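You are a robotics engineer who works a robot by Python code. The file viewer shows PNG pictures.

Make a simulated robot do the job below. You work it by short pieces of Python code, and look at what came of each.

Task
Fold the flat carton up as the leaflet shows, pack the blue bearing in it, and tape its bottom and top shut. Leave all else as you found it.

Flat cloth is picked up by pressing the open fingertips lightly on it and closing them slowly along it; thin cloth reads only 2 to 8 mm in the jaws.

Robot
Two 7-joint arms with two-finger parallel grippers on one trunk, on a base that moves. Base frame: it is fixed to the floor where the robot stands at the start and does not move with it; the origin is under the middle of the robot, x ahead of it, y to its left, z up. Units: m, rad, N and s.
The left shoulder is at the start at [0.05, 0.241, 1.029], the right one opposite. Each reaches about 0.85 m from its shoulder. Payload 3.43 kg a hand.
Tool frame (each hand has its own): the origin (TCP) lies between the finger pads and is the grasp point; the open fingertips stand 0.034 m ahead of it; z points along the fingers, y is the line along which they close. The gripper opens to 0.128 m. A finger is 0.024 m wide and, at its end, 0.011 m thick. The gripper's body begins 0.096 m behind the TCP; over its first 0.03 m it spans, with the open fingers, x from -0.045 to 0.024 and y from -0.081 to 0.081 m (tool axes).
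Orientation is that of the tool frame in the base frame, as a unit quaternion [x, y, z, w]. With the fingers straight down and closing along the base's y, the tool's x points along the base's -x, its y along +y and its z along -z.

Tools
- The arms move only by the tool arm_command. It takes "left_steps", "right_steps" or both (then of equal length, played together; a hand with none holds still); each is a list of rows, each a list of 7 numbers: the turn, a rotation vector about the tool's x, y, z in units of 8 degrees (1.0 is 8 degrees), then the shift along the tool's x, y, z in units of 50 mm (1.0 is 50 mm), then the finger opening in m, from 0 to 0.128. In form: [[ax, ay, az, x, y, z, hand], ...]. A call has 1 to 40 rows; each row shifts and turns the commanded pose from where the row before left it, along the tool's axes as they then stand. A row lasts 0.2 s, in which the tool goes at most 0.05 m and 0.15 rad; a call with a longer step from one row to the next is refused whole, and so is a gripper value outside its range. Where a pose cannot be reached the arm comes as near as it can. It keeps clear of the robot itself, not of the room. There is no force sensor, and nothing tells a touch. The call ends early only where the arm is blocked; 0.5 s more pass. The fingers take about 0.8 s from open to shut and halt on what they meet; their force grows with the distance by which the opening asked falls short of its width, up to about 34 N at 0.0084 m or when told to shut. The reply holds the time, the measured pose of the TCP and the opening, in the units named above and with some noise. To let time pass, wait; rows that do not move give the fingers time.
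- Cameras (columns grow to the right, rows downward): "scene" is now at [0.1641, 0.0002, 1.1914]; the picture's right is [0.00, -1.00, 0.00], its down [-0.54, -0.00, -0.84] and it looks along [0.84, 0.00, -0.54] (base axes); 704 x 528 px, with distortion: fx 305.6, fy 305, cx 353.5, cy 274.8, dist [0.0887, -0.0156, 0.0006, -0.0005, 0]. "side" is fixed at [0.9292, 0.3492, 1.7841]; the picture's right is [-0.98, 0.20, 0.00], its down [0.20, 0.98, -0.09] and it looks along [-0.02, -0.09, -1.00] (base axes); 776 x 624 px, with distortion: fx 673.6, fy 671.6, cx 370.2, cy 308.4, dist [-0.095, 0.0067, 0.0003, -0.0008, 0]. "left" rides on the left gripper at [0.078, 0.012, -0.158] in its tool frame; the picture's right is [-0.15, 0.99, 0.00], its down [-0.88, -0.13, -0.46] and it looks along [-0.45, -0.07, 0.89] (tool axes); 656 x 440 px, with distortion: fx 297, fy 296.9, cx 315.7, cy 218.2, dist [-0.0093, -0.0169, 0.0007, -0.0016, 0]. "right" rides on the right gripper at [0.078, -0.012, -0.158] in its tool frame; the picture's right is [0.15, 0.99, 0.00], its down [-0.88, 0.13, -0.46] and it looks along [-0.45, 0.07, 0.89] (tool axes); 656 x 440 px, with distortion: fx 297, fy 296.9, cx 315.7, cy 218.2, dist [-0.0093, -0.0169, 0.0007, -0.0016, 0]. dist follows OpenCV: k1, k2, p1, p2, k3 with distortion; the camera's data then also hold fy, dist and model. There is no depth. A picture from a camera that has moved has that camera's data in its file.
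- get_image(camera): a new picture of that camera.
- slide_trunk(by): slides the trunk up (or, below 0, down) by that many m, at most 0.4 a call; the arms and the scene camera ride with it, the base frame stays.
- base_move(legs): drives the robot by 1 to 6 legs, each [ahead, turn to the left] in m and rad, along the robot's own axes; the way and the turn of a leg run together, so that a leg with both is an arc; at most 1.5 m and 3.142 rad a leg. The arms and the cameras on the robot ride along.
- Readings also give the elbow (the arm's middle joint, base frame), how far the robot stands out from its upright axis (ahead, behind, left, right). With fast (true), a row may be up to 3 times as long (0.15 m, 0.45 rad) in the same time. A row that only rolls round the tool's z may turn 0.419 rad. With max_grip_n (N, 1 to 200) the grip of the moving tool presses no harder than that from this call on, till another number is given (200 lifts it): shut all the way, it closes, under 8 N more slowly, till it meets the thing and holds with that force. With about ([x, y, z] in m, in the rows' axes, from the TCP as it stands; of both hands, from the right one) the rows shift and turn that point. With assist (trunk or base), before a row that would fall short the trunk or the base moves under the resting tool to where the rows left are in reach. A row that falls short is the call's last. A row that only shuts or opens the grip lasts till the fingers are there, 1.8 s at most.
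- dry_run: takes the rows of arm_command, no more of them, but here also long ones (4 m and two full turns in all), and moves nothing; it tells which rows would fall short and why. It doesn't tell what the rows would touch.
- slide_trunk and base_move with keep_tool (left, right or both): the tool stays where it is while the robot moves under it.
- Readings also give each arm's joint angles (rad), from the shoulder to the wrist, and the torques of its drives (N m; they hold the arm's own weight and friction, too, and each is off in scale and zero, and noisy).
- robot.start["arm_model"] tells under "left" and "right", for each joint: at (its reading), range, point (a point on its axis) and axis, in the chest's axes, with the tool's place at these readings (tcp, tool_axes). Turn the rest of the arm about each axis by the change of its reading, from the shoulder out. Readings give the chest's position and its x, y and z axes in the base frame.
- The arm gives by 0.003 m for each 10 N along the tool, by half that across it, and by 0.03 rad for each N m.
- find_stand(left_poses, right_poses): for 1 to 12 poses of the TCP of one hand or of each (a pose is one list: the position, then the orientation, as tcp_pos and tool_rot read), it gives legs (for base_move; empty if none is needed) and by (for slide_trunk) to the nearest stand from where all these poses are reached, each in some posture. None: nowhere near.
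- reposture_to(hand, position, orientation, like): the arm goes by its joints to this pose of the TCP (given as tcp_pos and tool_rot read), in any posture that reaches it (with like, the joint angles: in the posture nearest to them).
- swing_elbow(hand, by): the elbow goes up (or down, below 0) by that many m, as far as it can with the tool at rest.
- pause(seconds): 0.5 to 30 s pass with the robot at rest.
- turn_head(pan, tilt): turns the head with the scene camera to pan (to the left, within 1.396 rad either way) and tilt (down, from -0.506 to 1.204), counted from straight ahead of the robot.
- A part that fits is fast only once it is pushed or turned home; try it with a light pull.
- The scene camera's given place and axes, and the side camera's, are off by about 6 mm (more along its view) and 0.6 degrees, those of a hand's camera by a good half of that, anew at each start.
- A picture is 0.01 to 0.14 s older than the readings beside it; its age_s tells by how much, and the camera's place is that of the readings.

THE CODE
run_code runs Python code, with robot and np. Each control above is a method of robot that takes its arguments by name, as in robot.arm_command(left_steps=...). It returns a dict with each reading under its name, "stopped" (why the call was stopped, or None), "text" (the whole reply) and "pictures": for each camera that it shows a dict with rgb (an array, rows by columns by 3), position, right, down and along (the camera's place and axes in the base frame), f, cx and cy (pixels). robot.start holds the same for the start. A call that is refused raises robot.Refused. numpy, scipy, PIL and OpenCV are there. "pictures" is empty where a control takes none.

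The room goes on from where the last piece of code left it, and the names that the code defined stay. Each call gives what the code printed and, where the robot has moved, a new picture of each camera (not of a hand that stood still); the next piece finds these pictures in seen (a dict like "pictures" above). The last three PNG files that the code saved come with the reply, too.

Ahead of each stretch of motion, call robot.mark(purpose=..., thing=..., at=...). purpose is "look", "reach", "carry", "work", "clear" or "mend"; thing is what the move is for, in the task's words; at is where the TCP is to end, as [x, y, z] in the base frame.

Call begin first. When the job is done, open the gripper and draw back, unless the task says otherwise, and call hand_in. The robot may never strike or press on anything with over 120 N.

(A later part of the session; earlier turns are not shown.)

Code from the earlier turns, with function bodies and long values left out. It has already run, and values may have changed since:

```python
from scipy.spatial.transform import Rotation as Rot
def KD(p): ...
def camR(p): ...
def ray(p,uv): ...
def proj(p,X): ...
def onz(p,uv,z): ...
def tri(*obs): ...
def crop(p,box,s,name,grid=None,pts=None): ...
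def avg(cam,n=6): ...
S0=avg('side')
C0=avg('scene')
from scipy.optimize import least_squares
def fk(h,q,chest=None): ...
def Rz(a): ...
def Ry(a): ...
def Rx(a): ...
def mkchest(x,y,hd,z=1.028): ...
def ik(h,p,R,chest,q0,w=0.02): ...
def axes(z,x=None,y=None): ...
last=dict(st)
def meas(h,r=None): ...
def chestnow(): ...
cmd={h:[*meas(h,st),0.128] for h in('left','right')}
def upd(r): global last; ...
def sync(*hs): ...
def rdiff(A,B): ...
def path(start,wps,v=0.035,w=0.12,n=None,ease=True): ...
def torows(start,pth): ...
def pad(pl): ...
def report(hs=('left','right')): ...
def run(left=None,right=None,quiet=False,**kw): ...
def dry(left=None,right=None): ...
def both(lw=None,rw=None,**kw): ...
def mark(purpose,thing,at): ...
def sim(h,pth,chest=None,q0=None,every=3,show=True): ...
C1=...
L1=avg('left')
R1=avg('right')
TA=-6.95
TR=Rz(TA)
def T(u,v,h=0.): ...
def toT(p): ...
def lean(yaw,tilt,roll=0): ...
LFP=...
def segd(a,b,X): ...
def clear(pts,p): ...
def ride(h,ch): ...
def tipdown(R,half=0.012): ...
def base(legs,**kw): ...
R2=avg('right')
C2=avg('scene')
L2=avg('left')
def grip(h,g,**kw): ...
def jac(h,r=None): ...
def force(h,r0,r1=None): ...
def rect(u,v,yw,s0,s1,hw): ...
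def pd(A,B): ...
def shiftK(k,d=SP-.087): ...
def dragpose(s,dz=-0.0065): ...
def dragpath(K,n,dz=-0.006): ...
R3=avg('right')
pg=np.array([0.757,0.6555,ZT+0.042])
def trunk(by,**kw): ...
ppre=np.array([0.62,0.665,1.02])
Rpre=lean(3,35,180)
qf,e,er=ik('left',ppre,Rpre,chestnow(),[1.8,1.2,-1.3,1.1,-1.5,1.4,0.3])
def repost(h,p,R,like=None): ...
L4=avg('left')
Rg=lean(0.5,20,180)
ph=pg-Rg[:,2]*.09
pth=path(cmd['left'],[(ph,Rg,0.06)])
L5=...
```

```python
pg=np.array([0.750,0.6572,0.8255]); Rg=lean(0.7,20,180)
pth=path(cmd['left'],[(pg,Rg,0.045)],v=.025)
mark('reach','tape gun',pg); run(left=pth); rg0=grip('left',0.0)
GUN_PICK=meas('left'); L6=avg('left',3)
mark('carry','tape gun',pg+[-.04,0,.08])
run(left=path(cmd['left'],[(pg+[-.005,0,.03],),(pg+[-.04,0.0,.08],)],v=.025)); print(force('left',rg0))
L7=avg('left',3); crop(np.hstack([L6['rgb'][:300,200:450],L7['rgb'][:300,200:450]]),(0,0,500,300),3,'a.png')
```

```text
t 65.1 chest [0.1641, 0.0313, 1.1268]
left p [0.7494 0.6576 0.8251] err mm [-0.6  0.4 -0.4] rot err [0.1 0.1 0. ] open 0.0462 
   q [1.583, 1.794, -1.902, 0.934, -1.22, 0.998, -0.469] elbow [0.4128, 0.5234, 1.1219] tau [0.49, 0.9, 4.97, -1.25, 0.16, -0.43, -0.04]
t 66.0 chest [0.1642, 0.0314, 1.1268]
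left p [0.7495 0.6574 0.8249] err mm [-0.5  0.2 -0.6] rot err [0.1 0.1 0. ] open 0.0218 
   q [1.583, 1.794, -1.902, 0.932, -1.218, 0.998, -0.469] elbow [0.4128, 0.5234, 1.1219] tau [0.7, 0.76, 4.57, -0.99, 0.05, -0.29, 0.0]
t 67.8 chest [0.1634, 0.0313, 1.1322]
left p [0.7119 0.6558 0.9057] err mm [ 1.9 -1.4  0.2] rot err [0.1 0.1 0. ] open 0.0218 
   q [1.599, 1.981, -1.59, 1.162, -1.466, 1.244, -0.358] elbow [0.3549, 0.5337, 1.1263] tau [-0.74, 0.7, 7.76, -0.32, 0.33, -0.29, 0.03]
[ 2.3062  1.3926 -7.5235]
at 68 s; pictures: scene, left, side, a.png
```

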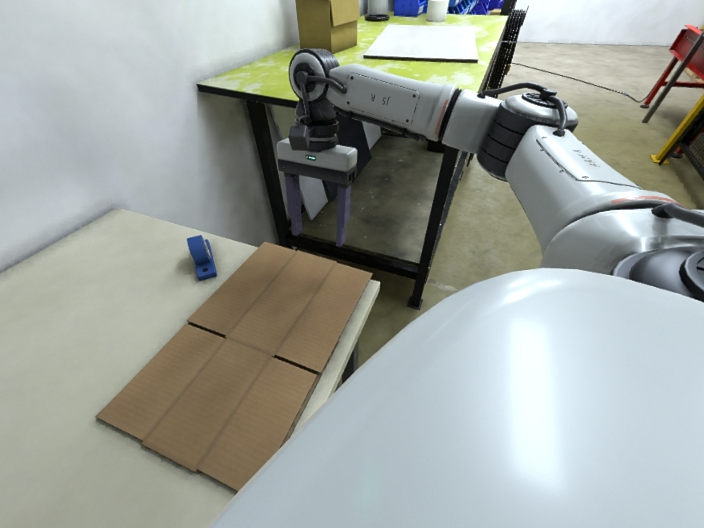

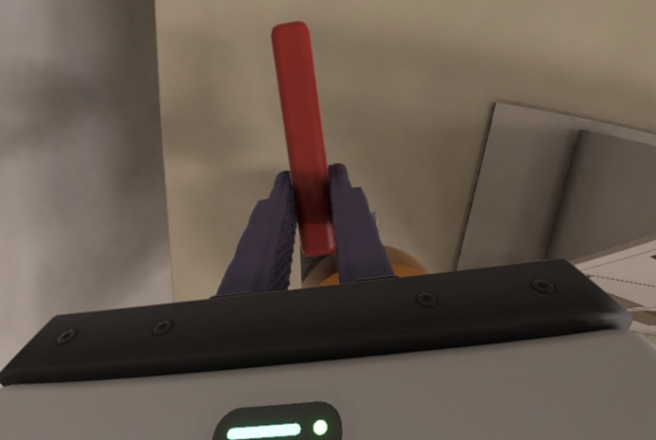

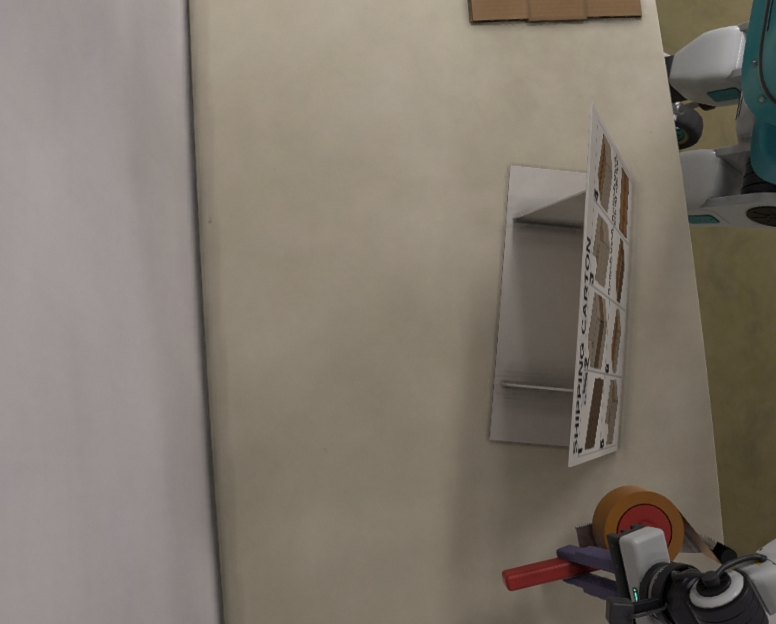

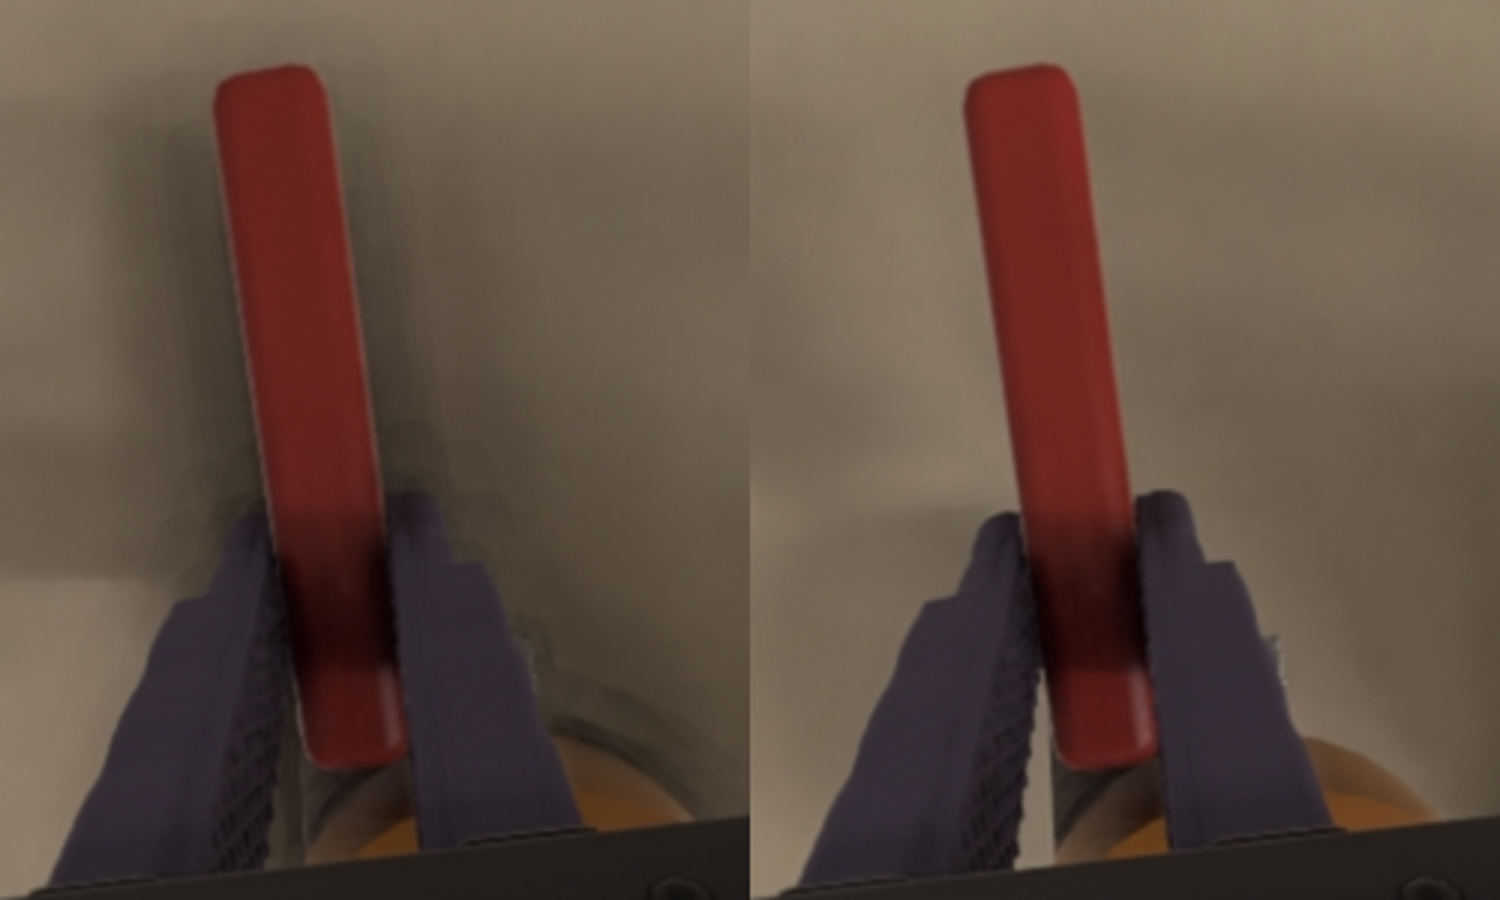

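```python
ZT=0.783
def drive(x,y,th,legs,n=12):
    o=[]
    for a,t in legs:
        for i in range(n):
            x+=a/n*np.cos(th+t/n/2); y+=a/n*np.sin(th+t/n/2); th+=t/n; o.append((x,y,th))
    return np.array(o)
x0,y0,th0=last['robot x, y, heading']; W1=T(-.23,-.33); 
def mk(z): return [[-0.13,z[0]],[z[1],0],[0.11,z[2]]]
s=least_squares(lambda z:drive(x0,y0,th0,mk(z))[-1]-[W1[0],W1[1],np.radians(TA)],[-1,.3,1.4]); legs=mk(s.x); print(legs)
D=drive(x0,y0,th0,legs); print(np.array([[*toT([x,y,0])[:2],np.degrees(t)-TA] for x,y,t in D[::4]]))
c0,A0=chestnow(); hd0=np.degrees(th0)
pc=c0+A0@[0.52,0.22,0]; pc[2]=1.125; Rc=lean(hd0-25,20,180)
pth=path(cmd['left'],[([0.68,0.645,1.08],lean(-5,20,180)),([0.68,0.52,1.13],lean(-18,20,180)),(pc,Rc)])
o=sim('left',pth); 
# gun outline in the tool frame
pG,RG=GUN_PICK; GP=np.array([[.5587,.686,z] for z in(.783,.84)]+[[.665+.054*np.cos(a),.629+.054*np.sin(a),z] for a in np.linspace(0,6.28,12) for z in(.783,.84)]+[[x,.657,.80] for x in(.73,.79,.855)]); GPt=(GP-pG)@RG
print('gun-leaflet',min(pd(p+GPt@R.T,LFP) for p,R,g in pth),'arm',min(clear(x[1],p[0]) for x,p in zip(o,pth)))
ch=mkchest(W1[0],W1[1],TA,c0[2]); s1=[ch[1]@A0.T@(pc-c0)+ch[0],ch[1]@A0.T@Rc,0]
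Rpl=Rz(TA-55-0.7)@RG; ppl=T(.405,-.09); ppl[2]=pG[2]+.001
p2=path(s1,[(ppl+[0,0,.06],Rpl),(ppl,Rpl)]); o2=sim('left',p2,ch,o[-1][0]); print('gun-leaflet',min(pd(p+GPt@R.T,LFP) for p,R,g in p2),'arm',min(clear(x[1],p[0]) for x,p in zip(o2,p2)))
G=np.array([toT(x) for x in ppl+GPt@Rpl.T]); print(G.min(0),G.max(0)); dry(left=pth)
```

```text
[[-0.13, np.float64(-1.2993365295247257)], [np.float64(0.36987852303191), 0], [0.11, np.float64(1.6430361465108734)]]
[[ -0.214    0.0135 -25.8964]
 [ -0.2478   0.0401 -50.7119]
 [ -0.2672   0.0785 -75.5274]
 [ -0.2724   0.08   -94.139 ]
 [ -0.2813  -0.043  -94.139 ]
 [ -0.2902  -0.1659 -94.139 ]
 [ -0.2969  -0.2673 -86.2941]
 [ -0.2848  -0.3015 -54.9144]
 [ -0.2568  -0.3244 -23.5348]]
0 [ 1.59  1.99 -1.54  1.16 -1.48  1.29 -0.37] err 0.000 0.00 elbow [0.35 0.53 1.13] wrist [0.63 0.66 1.14]
3 [ 1.49  1.99 -1.11  1.15 -1.55  1.61 -0.41] err 0.000 0.00 elbow [0.35 0.53 1.15] wrist [0.6  0.66 1.25]
6 [ 1.37  1.93 -0.79  1.13 -1.61  1.82 -0.45] err 0.000 0.00 elbow [0.37 0.53 1.16] wrist [0.6  0.64 1.32]
9 [ 1.4   1.92 -0.73  1.47 -1.48  1.92 -0.23] err 0.000 0.00 elbow [0.37 0.53 1.16] wrist [0.6  0.54 1.35]
12 [ 1.41  1.85 -0.71  1.71 -1.39  1.91 -0.01] err 0.000 0.00 elbow [0.39 0.52 1.16] wrist [0.61 0.45 1.35]
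15 [ 1.41  1.63 -0.65  1.86 -1.38  1.95  0.21] err 0.000 0.00 elbow [0.45 0.5  1.15] wrist [0.62 0.36 1.35]
18 [ 1.59  1.35 -0.81  1.9  -1.43  1.98  0.38] err 0.000 0.00 elbow [0.53 0.45 1.15] wrist [0.63 0.26 1.35]
21 [ 1.62  1.05 -0.89  1.83 -1.52  1.96  0.46] err 0.000 0.00 elbow [0.58 0.38 1.15] wrist [0.65 0.16 1.35]
24 [ 1.66  0.76 -0.97  1.64 -1.62  1.91  0.44] err 0.000 0.00 elbow [0.62 0.3  1.16] wrist [0.67 0.07 1.35]
25 [ 1.66  0.73 -0.98  1.61 -1.63  1.9   0.43] err 0.000 0.00 elbow [0.62 0.29 1.17] wrist [0.68 0.06 1.35]
gun-leaflet 0.03841424754356169 arm 0.085
0 [ 1.64  0.73 -0.99  1.59 -1.65  1.87  0.38] err 0.000 0.00 elbow [0.44 0.1  1.16] wrist [ 0.58 -0.1   1.34]
3 [ 1.5   0.7  -1.05  1.38 -1.72  1.67 -0.01] err 0.000 0.00 elbow [0.45 0.09 1.12] wrist [ 0.66 -0.08  1.25]
6 [ 1.36  0.63 -1.09  1.17 -1.74  1.5  -0.39] err 0.000 0.00 elbow [0.45 0.07 1.09] wrist [ 0.71 -0.07  1.16]
9 [ 1.22  0.6  -1.12  1.06 -1.75  1.34 -0.59] err 0.000 0.00 elbow [0.45 0.06 1.05] wrist [ 0.72 -0.07  1.06]
10 [ 1.2   0.59 -1.13  1.04 -1.76  1.32 -0.6 ] err 0.000 0.00 elbow [0.45 0.06 1.04] wrist [ 0.72 -0.07  1.05]
gun-leaflet 0.07989657369093979 arm 0.105
[ 0.2803 -0.1774  0.001 ] [0.4641 0.0837 0.058 ]
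dry 26 rows: every row is in reach
at 68 s; pictures: scene, side
```

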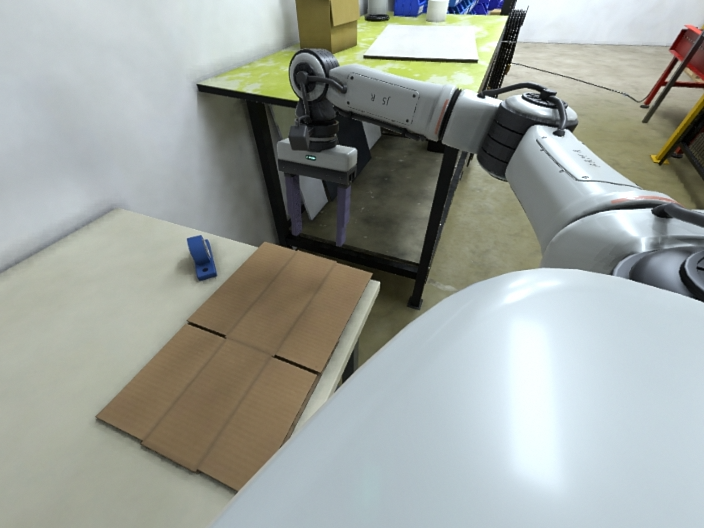

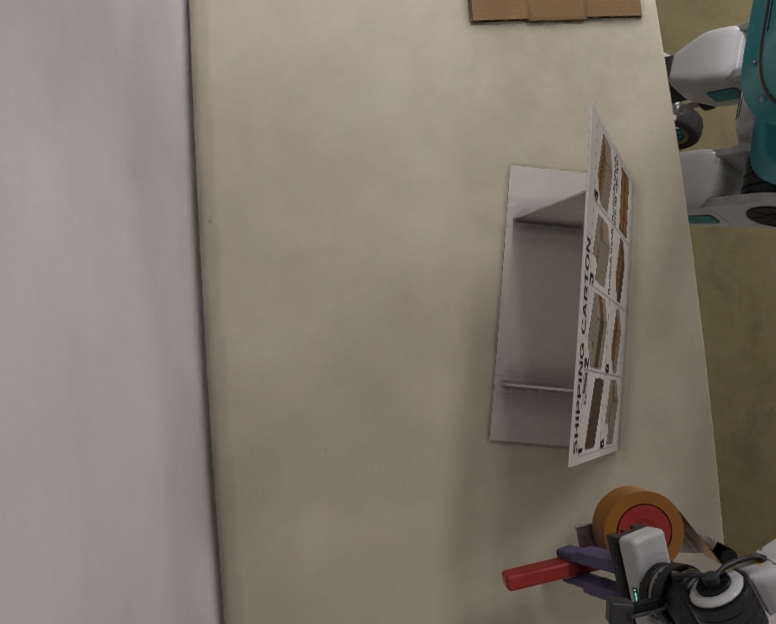

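```python
mark('carry','tape gun',ppl)
trunk(0.06)
pc[2]=1.15
pth=path(cmd['left'],[([0.68,0.645,1.10],lean(-5,20,180)),([0.68,0.52,1.15],lean(-18,20,180)),(pc,Rc)],v=0.04)
o=sim('left',pth,show=False); cg=min(pd(p+GPt@R.T,LFP) for p,R,g in pth); ca=min(clear(x[1],p[0]) for x,p in zip(o,pth)); print(cg,ca)
if cg>.05 and ca>.11 and dry(left=pth):
    run(left=pth)
    if last['left_elbow'][2]>1.16:
        base(legs); upd(robot.turn_head(pan=0.0,tilt=0.9)); report()
```

```text
trunk [0.1647, 0.0326, 1.191] [-0.362, 0.039] None
0.06304641655612925 0.106
at 69 s; pictures: scene, right, left, side
```

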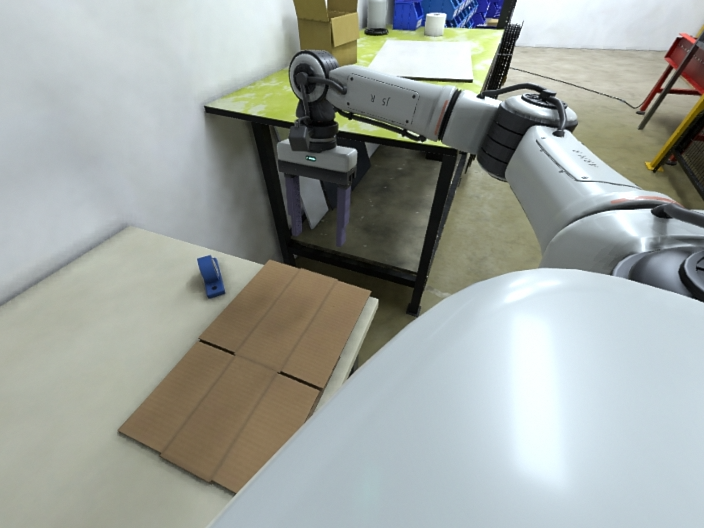

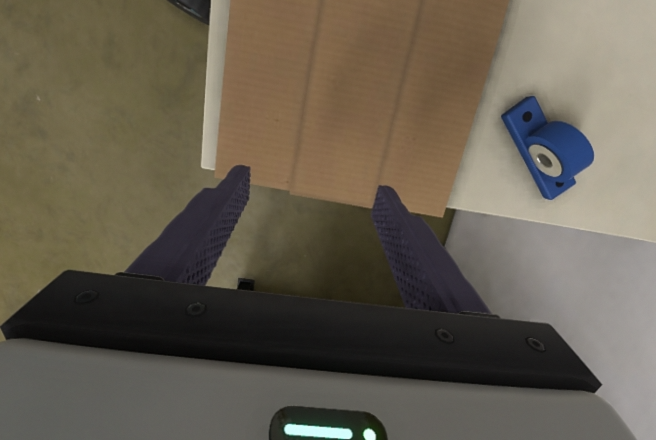

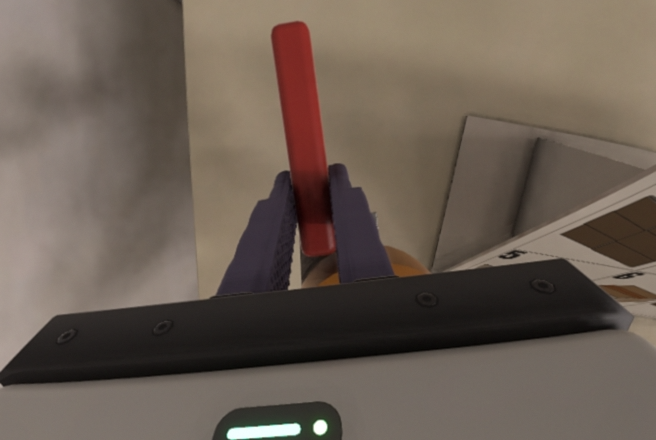

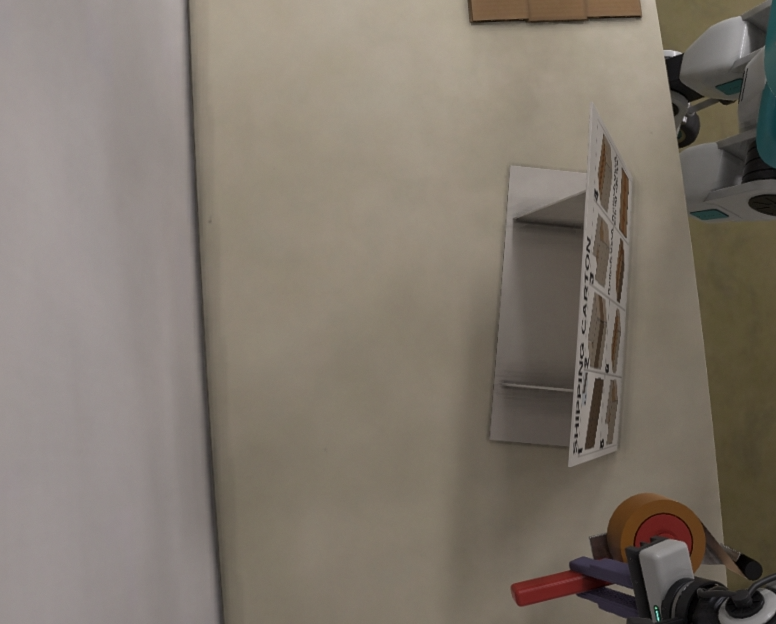

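```python
print('elbow z',min(x[1][3][2] for x in o[6:]))
if dry(left=pth):
    run(left=pth)
    if last['left_elbow'][2]>1.16:
        base(legs); upd(robot.turn_head(pan=0.0,tilt=0.9)); report()
```

```text
elbow z 1.1997153435574828
dry 22 rows: every row is in reach
t 74.0 chest [0.163, 0.0325, 1.1912]
left p [ 0.7285 -0.0048  1.1489] err mm [ 1.8  2.4 -1.1] rot err [-0.5  0.2  0.3] open 0.0218 
   q [1.602, 0.789, -1.028, 1.689, -1.637, 1.81, 0.443] elbow [0.6152, 0.3058, 1.2118] tau [9.24, 1.21, 7.33, -0.51, -0.07, -0.52, -0.04]
base [0.0995, -0.2904, -0.091] T [-0.2284 -0.3204] hd 1.7 stopped None chest [0.1011, -0.2946, 1.1911]
left p [ 0.6403 -0.1227  1.1492] err mm [ 0.2  0.5 -0.1] rot err [-0.   0.   0.1] open 0.0218 
   q [1.611, 0.777, -1.035, 1.681, -1.642, 1.824, 0.443] elbow [0.424, 0.1245, 1.2107] tau [10.21, 0.67, 6.75, -0.13, -0.2, -0.38, -0.04]
right p [ 0.5644 -0.7243  0.9777] err mm [0.4 0.5 0.1] rot err [0. 0. 0.] open 0.0852 
   q [1.45, 1.026, -1.33, 1.358, -1.491, 1.7, -1.6] elbow [0.28, -0.808, 1.1773] tau [8.89, 0.54, 8.03, 0.77, 0.33, -0.08, -0.05]
at 85 s; pictures: scene, right, left, side
```

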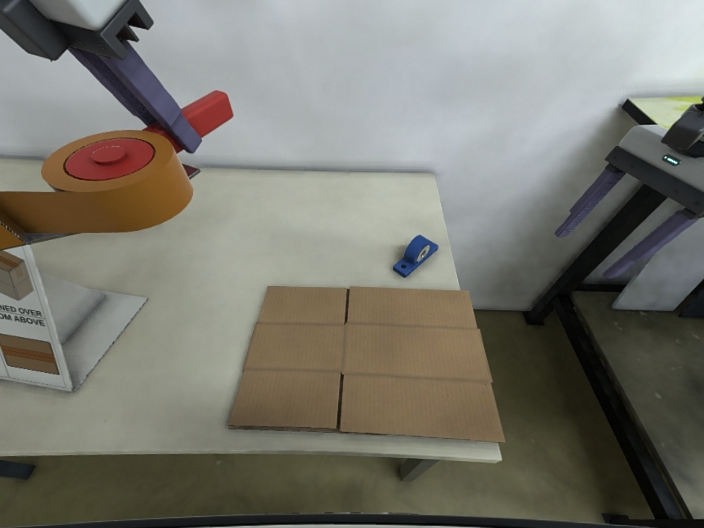

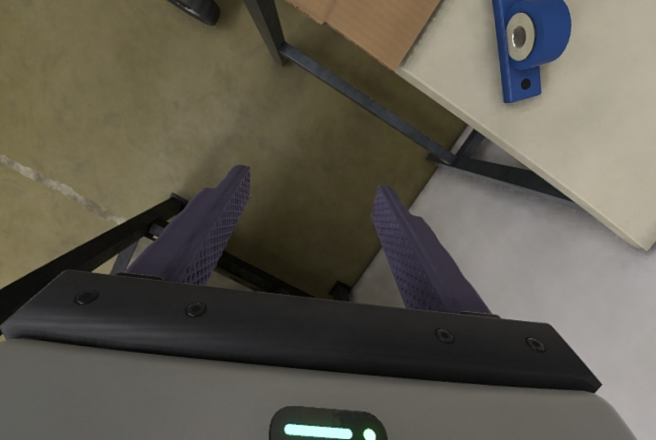

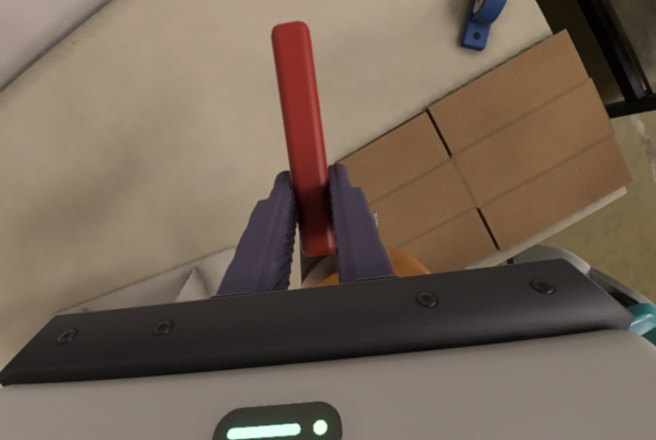

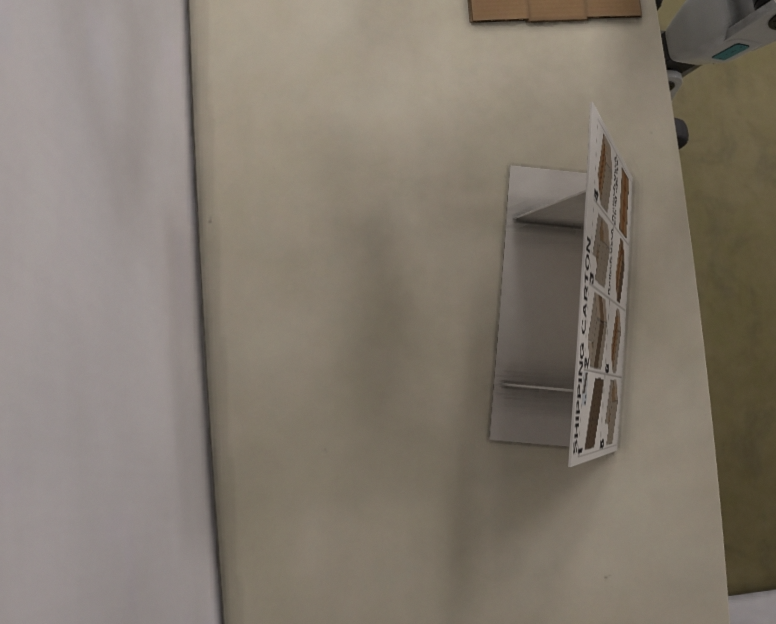

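```python
C8=avg('scene');L8=avg('left');R8=avg('right');S8=avg('side')
crop(C8,(215,225,520,475),5,'a.png',10)
crop(L8,(400,0,656,270),5,'b.png',10)
crop(R8,(280,0,656,260),4,'c.png',10)
```

```text
at 85 s; pictures: a.png, b.png, c.png
```

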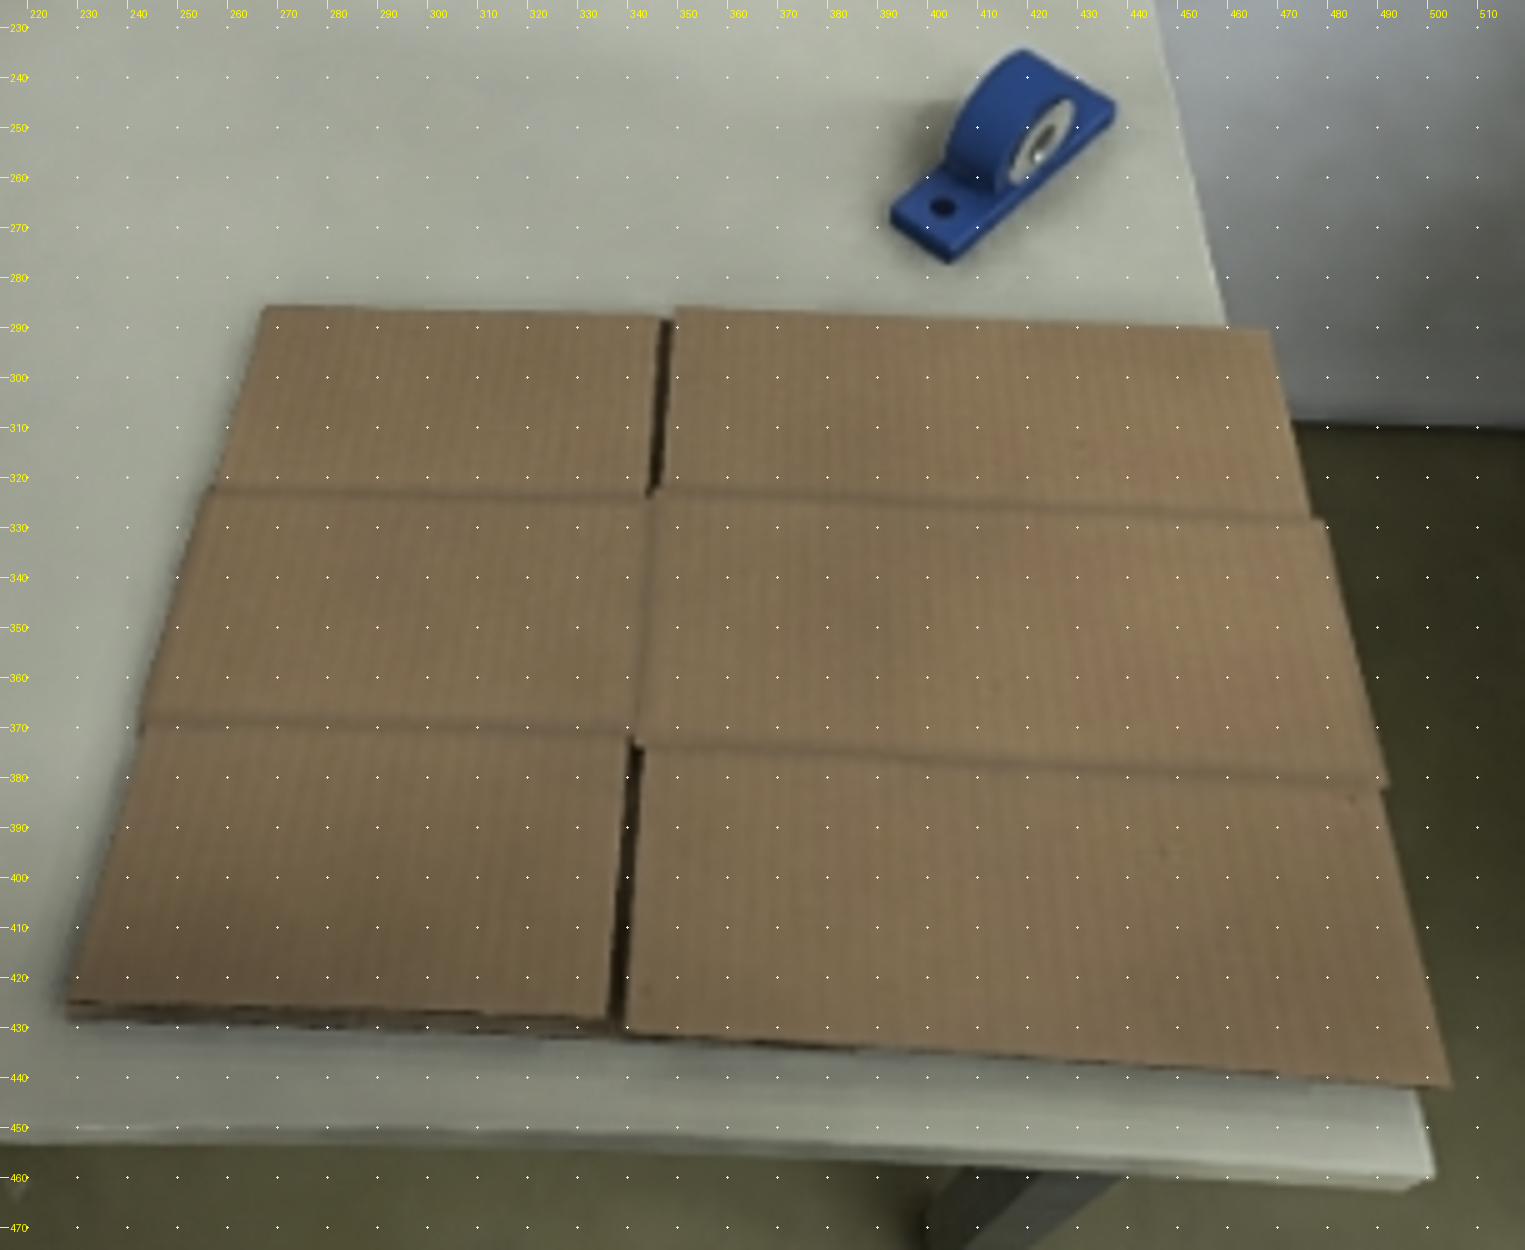

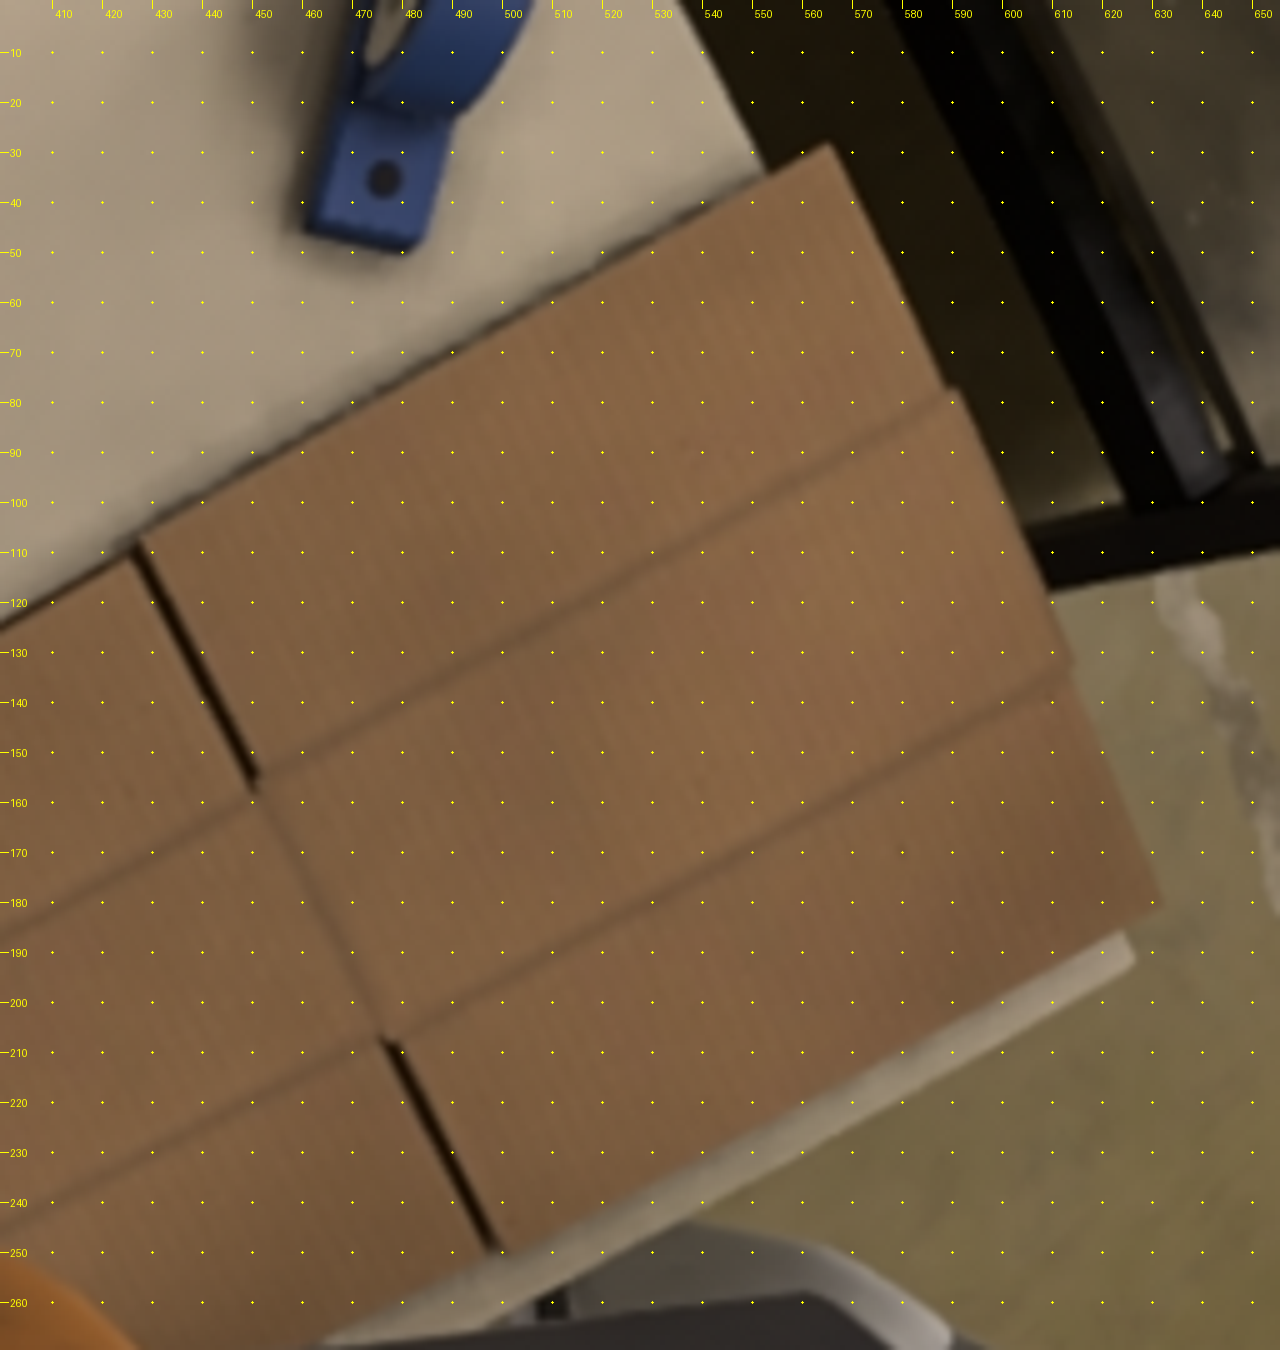

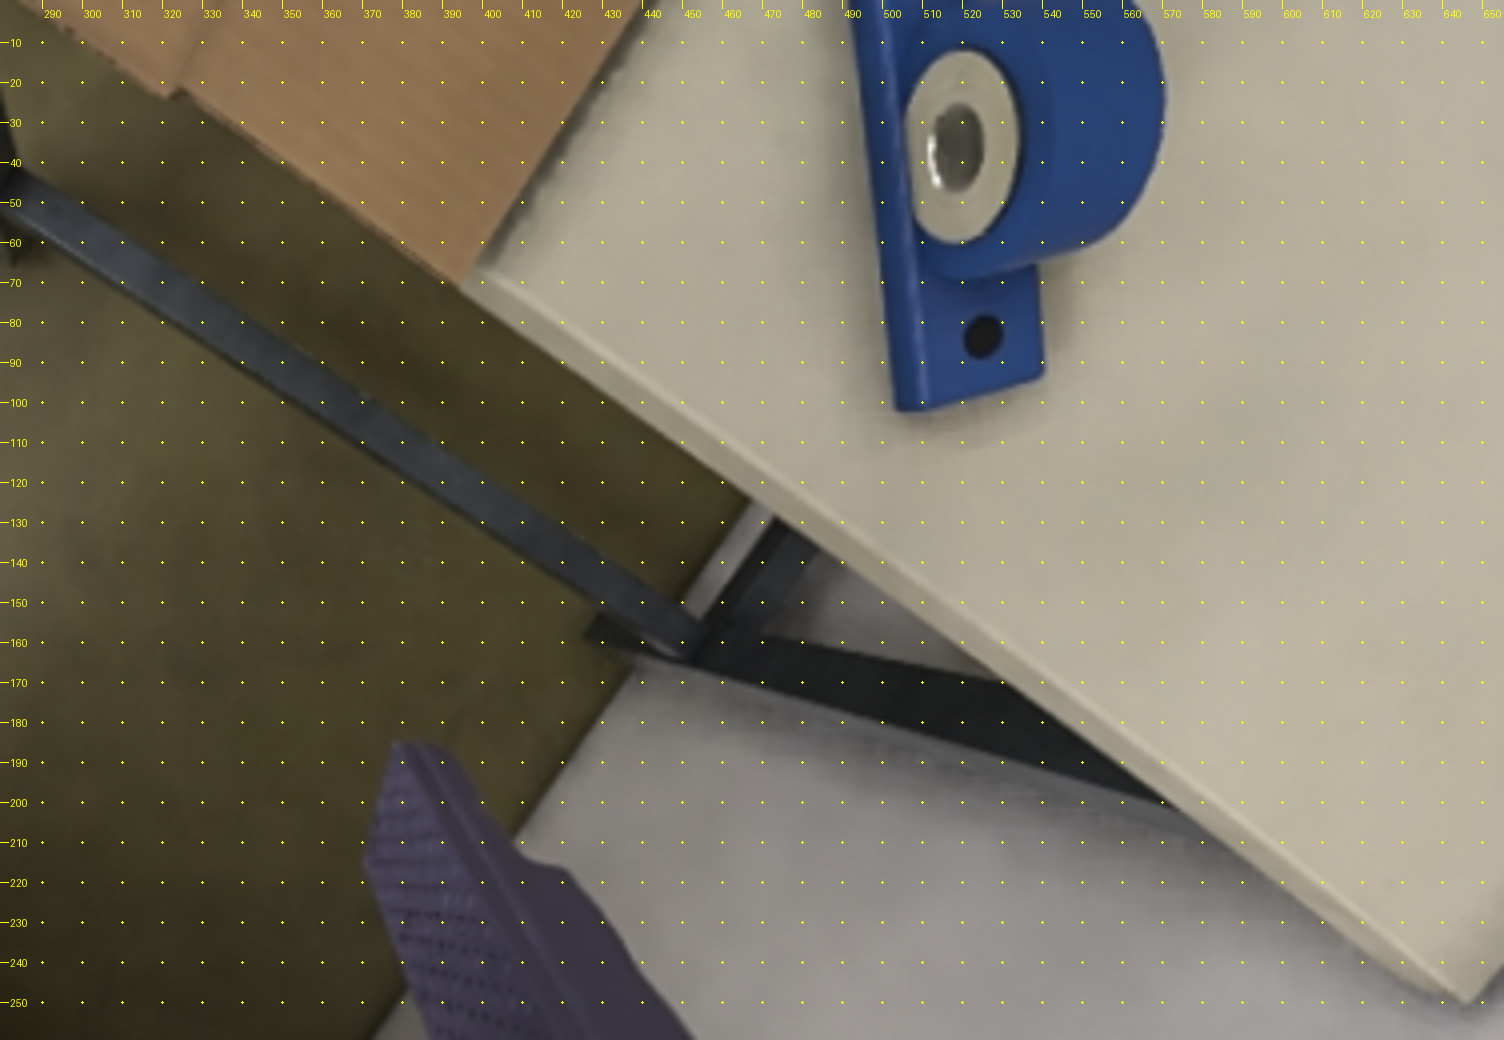

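```python
for nm in 'C0 C1 C2 C8'.split(): globals()[nm]['cam']='scene'
for nm in 'L0 L1 L2 L4 L5 L8'.split(): globals()[nm]['cam']='left'
for nm in 'R0 R1 R2 R3 R8'.split(): globals()[nm]['cam']='right'
for nm in 'S0 S2 S3 S8'.split(): globals()[nm]['cam']='side'
OBS={
'A':[(C8,(468.5,290.3)),(L8,(565.5,28)),(R8,(394.3,70.3))],
'B':[(C8,(504.7,441.7)),(L8,(632.3,181))],
'a1':[(C8,(479.7,328)),(L8,(591,77)),(R8,(321,23))],
'a2':[(C8,(492.5,382)),(L8,(614.5,132.5))],
'm1':[(C8,(345.3,323)),(L8,(450.7,157))],
'm2':[(C8,(341.7,372.5)),(L8,(476.5,207.5))],
's1':[(C8,(349.3,286)),(L8,(427.5,107.3))],
's2':[(C8,(339.5,430.5)),(L8,(499.7,249.3))],
'D':[(C8,(267.3,285.5)),(S8,(472,20.5))],
'C':[(C8,(228.5,424.3)),(S8,(641,16))],
'hole':[(C8,(403,266)),(L8,(476.3,35.3)),(R3,(625,207))],
'bore':[(C8,(423.5,253)),(R8,(519,36))],
'tNR':[(C8,(501.7,459)),(L8,(626.7,191.3)),(R3,(114,270))],
'tFR':[(C8,(436.5,173.3)),(R8,(647,249.5)),(C1,(558,231))],
'lfb':[(C8,(147.5,297.5)),(S0,(510,165.5)),(C0,(312.5,310.5)),(R1,(507.5,225)),(C2,(442.5,388))],
'ltr':[(S0,(591.5,101.5)),(C1,(290.8,193.5)),(C2,(463.5,251))],
'ltl':[(S0,(568.5,466.5)),(C1,(68,167)),(C2,(232,176.5))],
'h1':[(S0,(342,143.3)),(C0,(351.7,249)),(R2,(304.7,207.7))],
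'h2':[(S0,(279.3,149)),(R2,(316.3,117))],
'A0':[(S0,(293.5,211.5)),(C1,(322.3,235.5)),(R2,(220.5,116.5))],
'knob':[(L4,(354.3,194.5)),(L5,(359.5,269)),(C2,(176.5,279.5)),(S0,(596,526)),(C0,(16.5,285.5)),(L1,(448.7,209.5))],
'roller':[(L1,(506.5,154)),(C2,(101.5,304.7)),(L4,(312,286)),(S0,(674.3,550))],
'blade':[(L1,(485.5,163)),(C2,(117.7,304.3)),(S0,(664,534.5))],
'bladeb':[(L1,(473.5,143)),(C2,(128,323.5))],
'speck':[(L4,(285.5,218.5)),(L5,(267,275)),(L1,(493.7,171)),(S0,(605,577)),(C2,(145.3,296.3))],
'hfar':[(L4,(319.8,60.5)),(L5,(296.5,46.5))],
'hnear':[(L4,(328,152.5)),(L5,(317.5,202))],
}
CAMS=['scene','side','left','right']; CAL={c:np.zeros(6) for c in CAMS}
def cal(p,cam=None,x=None):
    if p.get('caled'): return p
    cam=cam or p['cam']; x=CAL[cam] if x is None else x; M=camR(p); M2=Rot.from_rotvec(x[:3]).as_matrix()@M
    return dict(p,position=np.array(p['position'])+M.T@x[3:],right=M2[0],down=M2[1],along=M2[2],cam=cam,caled=True)
ONTABLE=['tNR','tFR','speck']; EXTRA=[]
def bundle(verbose=True):
    names=list(OBS); X0=np.array([tri(*OBS[n])[0] for n in names])
    def f(z):
        xs={c:z[6*i:6*i+6] for i,c in enumerate(CAMS)}; X=z[25:].reshape(-1,3); zt=z[24]; r=[]; cc={}
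        def g(p):
            if id(p) not in cc: cc[id(p)]=cal(p,x=xs[p['cam']])
            return cc[id(p)]
        for n,x in zip(names,X):
            for p,uv in OBS[n]: r+=list((proj(g(p),x)[0]-uv)/0.7)
            if n in ONTABLE: r.append((x[2]-zt)/.001)
        for p,uv,x in EXTRA: r+=list((proj(g(p),x)[0]-uv)/1.0)
        for c in CAMS:
            k=1 if c in('scene','side') else .6; r+=list(xs[c][:3]/np.radians(.5*k))+list(xs[c][3:]/(np.array([.004,.004,.007])*k))
        r.append((zt-.783)/.002)
        return np.array(r)
    s=least_squares(f,np.r_[np.concatenate([CAL[c] for c in CAMS]),.783,X0.ravel()],loss='soft_l1',f_scale=1.5,x_scale=.003,max_nfev=30)
    for i,c in enumerate(CAMS): CAL[c]=s.x[6*i:6*i+6]; print(c,np.degrees(CAL[c][:3]).round(2),(CAL[c][3:]*1000).round(1))
    print('zt',s.x[24]); X=dict(zip(names,s.x[25:].reshape(-1,3)))
    if verbose:
        for n in names: print(n,X[n],toT(X[n]),[np.round(proj(cal(p),X[n])[0]-uv,1).tolist() for p,uv in OBS[n]])
    return X
XB=bundle()
crop(C8,(220,400,510,465),5.5,'a.png',10)
```

```text
scene [-0.04  0.02  0.35] [ 0.4  1.2 -7.4]
side [0.15 0.06 0.18] [ 2.3  0.9 -3.5]
left [ 0.54  0.26 -0.2 ] [1.8 3.8 4. ]
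right [ 0.02 -0.12 -0.05] [ 1.6 -1.1  1.3]
zt 0.7812237587718099
A [ 0.604  -0.5886  0.796 ] [ 0.3084 -0.5553  0.013 ] [[0.0, -0.1], [-0.0, 0.1], [-0.0, 0.0]]
B [ 0.3242 -0.5473  0.7966] [ 0.0257 -0.5482  0.0136] [[-0.2, 0.1], [0.1, -0.2]]
a1 [ 0.5138 -0.5803  0.7956] [ 0.2179 -0.558   0.0126] [[0.0, 0.4], [0.1, -0.0], [0.2, 0.0]]
a2 [ 0.4126 -0.5656  0.7941] [ 0.1156 -0.5556  0.0111] [[-0.1, 0.1], [0.0, -0.1]]
m1 [ 0.5485 -0.3214  0.7932] [ 0.2211 -0.2968  0.0102] [[0.1, -0.0], [-0.0, 0.1]]
m2 [ 0.4499 -0.3075  0.793 ] [ 0.1215 -0.2949  0.01  ] [[-0.1, 0.0], [0.1, -0.1]]
s1 [ 0.6395 -0.3377  0.7932] [ 0.3134 -0.302   0.0102] [[0.4, -0.3], [-0.2, 0.3]]
s2 [ 0.3602 -0.2987  0.7887] [ 0.0313 -0.2971  0.0057] [[0.3, -0.1], [-0.2, 0.3]]
D [ 0.6621 -0.1582  0.786 ] [ 0.314  -0.1211  0.003 ] [[0.2, -0.2], [0.1, 0.1]]
C [ 0.3883 -0.1213  0.7839] [ 0.0378 -0.1176  0.0009] [[-0.3, 0.2], [-0.4, -0.2]]
hole [ 0.6831 -0.4645  0.7969] [ 0.3719 -0.4226  0.0139] [[0.5, -0.4], [-0.0, 0.1], [-0.0, -0.1]]
bore [ 0.7013 -0.5111  0.8159] [ 0.3957 -0.4666  0.0329] [[-0.1, -0.3], [-0.1, -0.0]]
tNR [ 0.305  -0.5402  0.7813] [ 0.0058 -0.5435 -0.0017] [[-0.2, 0.0], [-0.2, 0.3], [0.0, 0.2]]
tFR [ 1.0554 -0.6312  0.7814] [ 0.7617 -0.543  -0.0016] [[-2.7, -0.4], [-0.3, 0.1], [0.4, 0.1]]
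lfb [0.6557 0.0846 0.7812] [ 0.2783  0.1192 -0.0018] [[0.2, 0.2], [-0.3, -0.3], [0.8, 0.5], [0.5, 0.2], [-0.4, -0.4]]
ltr [0.6147 0.0966 1.0443] [0.2362 0.1261 0.2613] [[-0.0, -0.1], [-0.3, 0.4], [0.2, -0.2]]
ltl [0.7343 0.4992 1.0435] [0.3061 0.5402 0.2605] [[0.3, 0.2], [-0.1, -0.6], [0.8, 0.8]]
h1 [0.9027 0.0063 0.7971] [0.533  0.0713 0.0141] [[0.4, -0.2], [0.1, 0.1], [-0.1, -0.3]]
h2 [ 0.9985 -0.004   0.7956] [0.6294 0.0726 0.0126] [[0.1, 0.1], [0.1, -0.1]]
A0 [0.9951 0.0955 0.7935] [0.614  0.1711 0.0105] [[0.0, -0.0], [0.1, 0.1], [-0.1, -0.0]]
knob [0.6599 0.6298 0.8399] [0.2166 0.6608 0.0569] [[-0.1, -0.7], [0.3, 0.2], [-0.1, 0.1], [0.4, 0.5], [0.5, 0.5], [0.1, -0.1]]
roller [0.5546 0.6884 0.8347] [0.1049 0.7063 0.0517] [[-0.7, 0.4], [-0.6, 0.0], [-0.8, 0.3], [-0.4, -0.3]]
blade [0.5654 0.6632 0.8356] [0.1187 0.6826 0.0526] [[0.1, -0.0], [-0.5, -0.1], [-0.5, -0.3]]
bladeb [0.567  0.6645 0.788 ] [0.1201 0.6841 0.005 ] [[-0.1, -0.2], [0.0, -0.3]]
speck [0.6453 0.7248 0.7806] [ 0.1906  0.7534 -0.0024] [[-0.1, -0.6], [1.2, 0.2], [0.4, -0.0], [0.2, 0.6], [-0.1, -0.2]]
hfar [0.8557 0.6594 0.8125] [0.4073 0.7139 0.0295] [[0.1, 0.0], [-0.1, 0.0]]
hnear [0.72   0.6585 0.8223] [0.2727 0.6966 0.0393] [[-0.7, -0.0], [0.5, -0.0]]
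at 85 s; pictures: a.png
```

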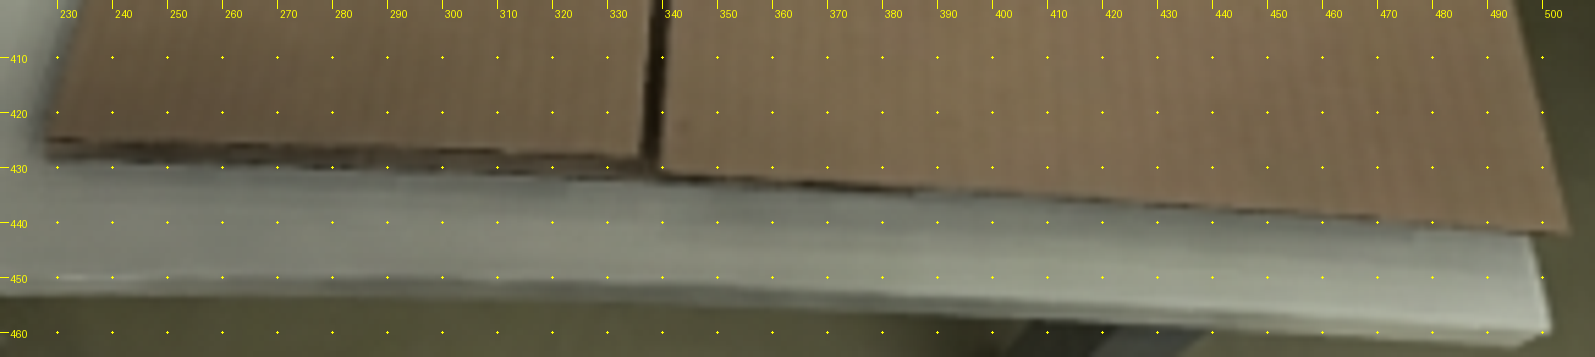

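```python
ZT=0.7815
def pic(cam,n=4): return cal(avg(cam,n),cam)
Lc,Wc,tc=0.26,0.18,0.003
cy=88.8; aC=TR@np.array([np.cos(np.radians(cy)),np.sin(np.radians(cy)),0]); UP=np.array([0,0,1.]); bC=np.cross(aC,UP)  # aC: A->D, bC: away from robot
D0=T(.176,-.117); D1=D0-aC*.125
beta=np.radians(60); zr=aC*np.cos(beta)-UP*np.sin(beta); nr=aC*np.sin(beta)+UP*np.cos(beta); GR=0.07
Rr=axes(zr,x=bC)
def rpose(tip): return [tip+nr*GR/2-zr*.034,Rr,GR]     # tip: inner edge of the lower fingertip
A1=D1-aC*(Lc+Wc)+UP*.007
rw=rpose(A1+zr*.02-aC*.03)
Rpl=Rz(TA-55-0.7)@RG; ppl=T(.405,-.09); ppl[2]=pG[2]+.001
pl=both([(ppl+[0,0,.06],Rpl),(ppl+[0,0,.008],Rpl)],[(rw[0]+[0,-.01,.06],Rr,GR),rw])
pl['left']+=path(pl['left'][-1],[(ppl,Rpl)],n=2)
o=sim('left',pl['left'],every=6); print(min(clear(x[1],p[0]) for x,p in zip(o,pl['left']))); sim('right',pl['right'],every=6)
if dry(**pl):
    mark('carry','tape gun',ppl); run(**pl)
```

```text
0 [ 1.6   0.77 -1.04  1.67 -1.65  1.81  0.42] err 0.000 0.00 elbow [0.43 0.12 1.21] wrist [ 0.58 -0.08  1.37]
6 [ 1.45  0.7  -1.11  1.43 -1.74  1.58  0.03] err 0.000 0.00 elbow [0.44 0.1  1.17] wrist [ 0.65 -0.08  1.27]
12 [ 1.31  0.61 -1.16  1.17 -1.75  1.39 -0.37] err 0.000 0.00 elbow [0.45 0.08 1.13] wrist [ 0.7  -0.07  1.17]
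18 [ 1.17  0.52 -1.19  0.96 -1.75  1.22 -0.64] err 0.000 0.00 elbow [0.44 0.05 1.09] wrist [ 0.72 -0.07  1.06]
21 [ 1.15  0.51 -1.19  0.93 -1.75  1.2  -0.66] err 0.000 0.00 elbow [0.44 0.05 1.08] wrist [ 0.72 -0.07  1.05]
0.112
0 [ 1.45  1.04 -1.33  1.37 -1.48  1.7  -1.56] err 0.000 0.00 elbow [ 0.28 -0.81  1.17] wrist [ 0.57 -0.76  1.21]
6 [ 1.38  1.24 -1.33  1.55 -1.3   1.65 -0.9 ] err 0.000 0.00 elbow [ 0.22 -0.84  1.17] wrist [ 0.52 -0.8   1.19]
12 [ 1.26  1.42 -1.39  1.66 -1.16  1.43 -0.32] err 0.000 0.00 elbow [ 0.16 -0.85  1.17] wrist [ 0.46 -0.82  1.14]
18 [ 1.09  1.43 -1.53  1.67 -1.1   1.05  0.04] err 0.000 0.00 elbow [ 0.16 -0.85  1.16] wrist [ 0.43 -0.82  1.04]
19 [ 1.07  1.41 -1.54  1.65 -1.1   1.02  0.02] err 0.000 0.00 elbow [ 0.16 -0.85  1.16] wrist [ 0.43 -0.82  1.02]
dry 22 rows: every row is in reach
t 89.8 chest [0.1012, -0.2945, 1.1912]
left p [ 0.7577 -0.1389  0.8256] err mm [ 1.6 -0.6 -0.3] rot err [0.  0.2 0.1] open 0.0218 
   q [1.15, 0.496, -1.19, 0.916, -1.751, 1.201, -0.668] elbow [0.4451, 0.0472, 1.0816] tau [12.07, 2.15, 5.4, 1.99, 0.53, -0.34, -0.01]
right p [ 0.4442 -0.7023  0.8178] err mm [-0.3  1.1 -0.3] rot err [-0.1 -0.1  0.1] open 0.0707 
   q [0.984, 1.412, -1.454, 1.655, -1.124, 1.026, 0.031] elbow [0.1611, -0.845, 1.1571] tau [5.76, 5.38, 7.64, 1.23, 0.63, -0.15, -0.03]
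at 90 s; pictures: scene, right, left, side
```

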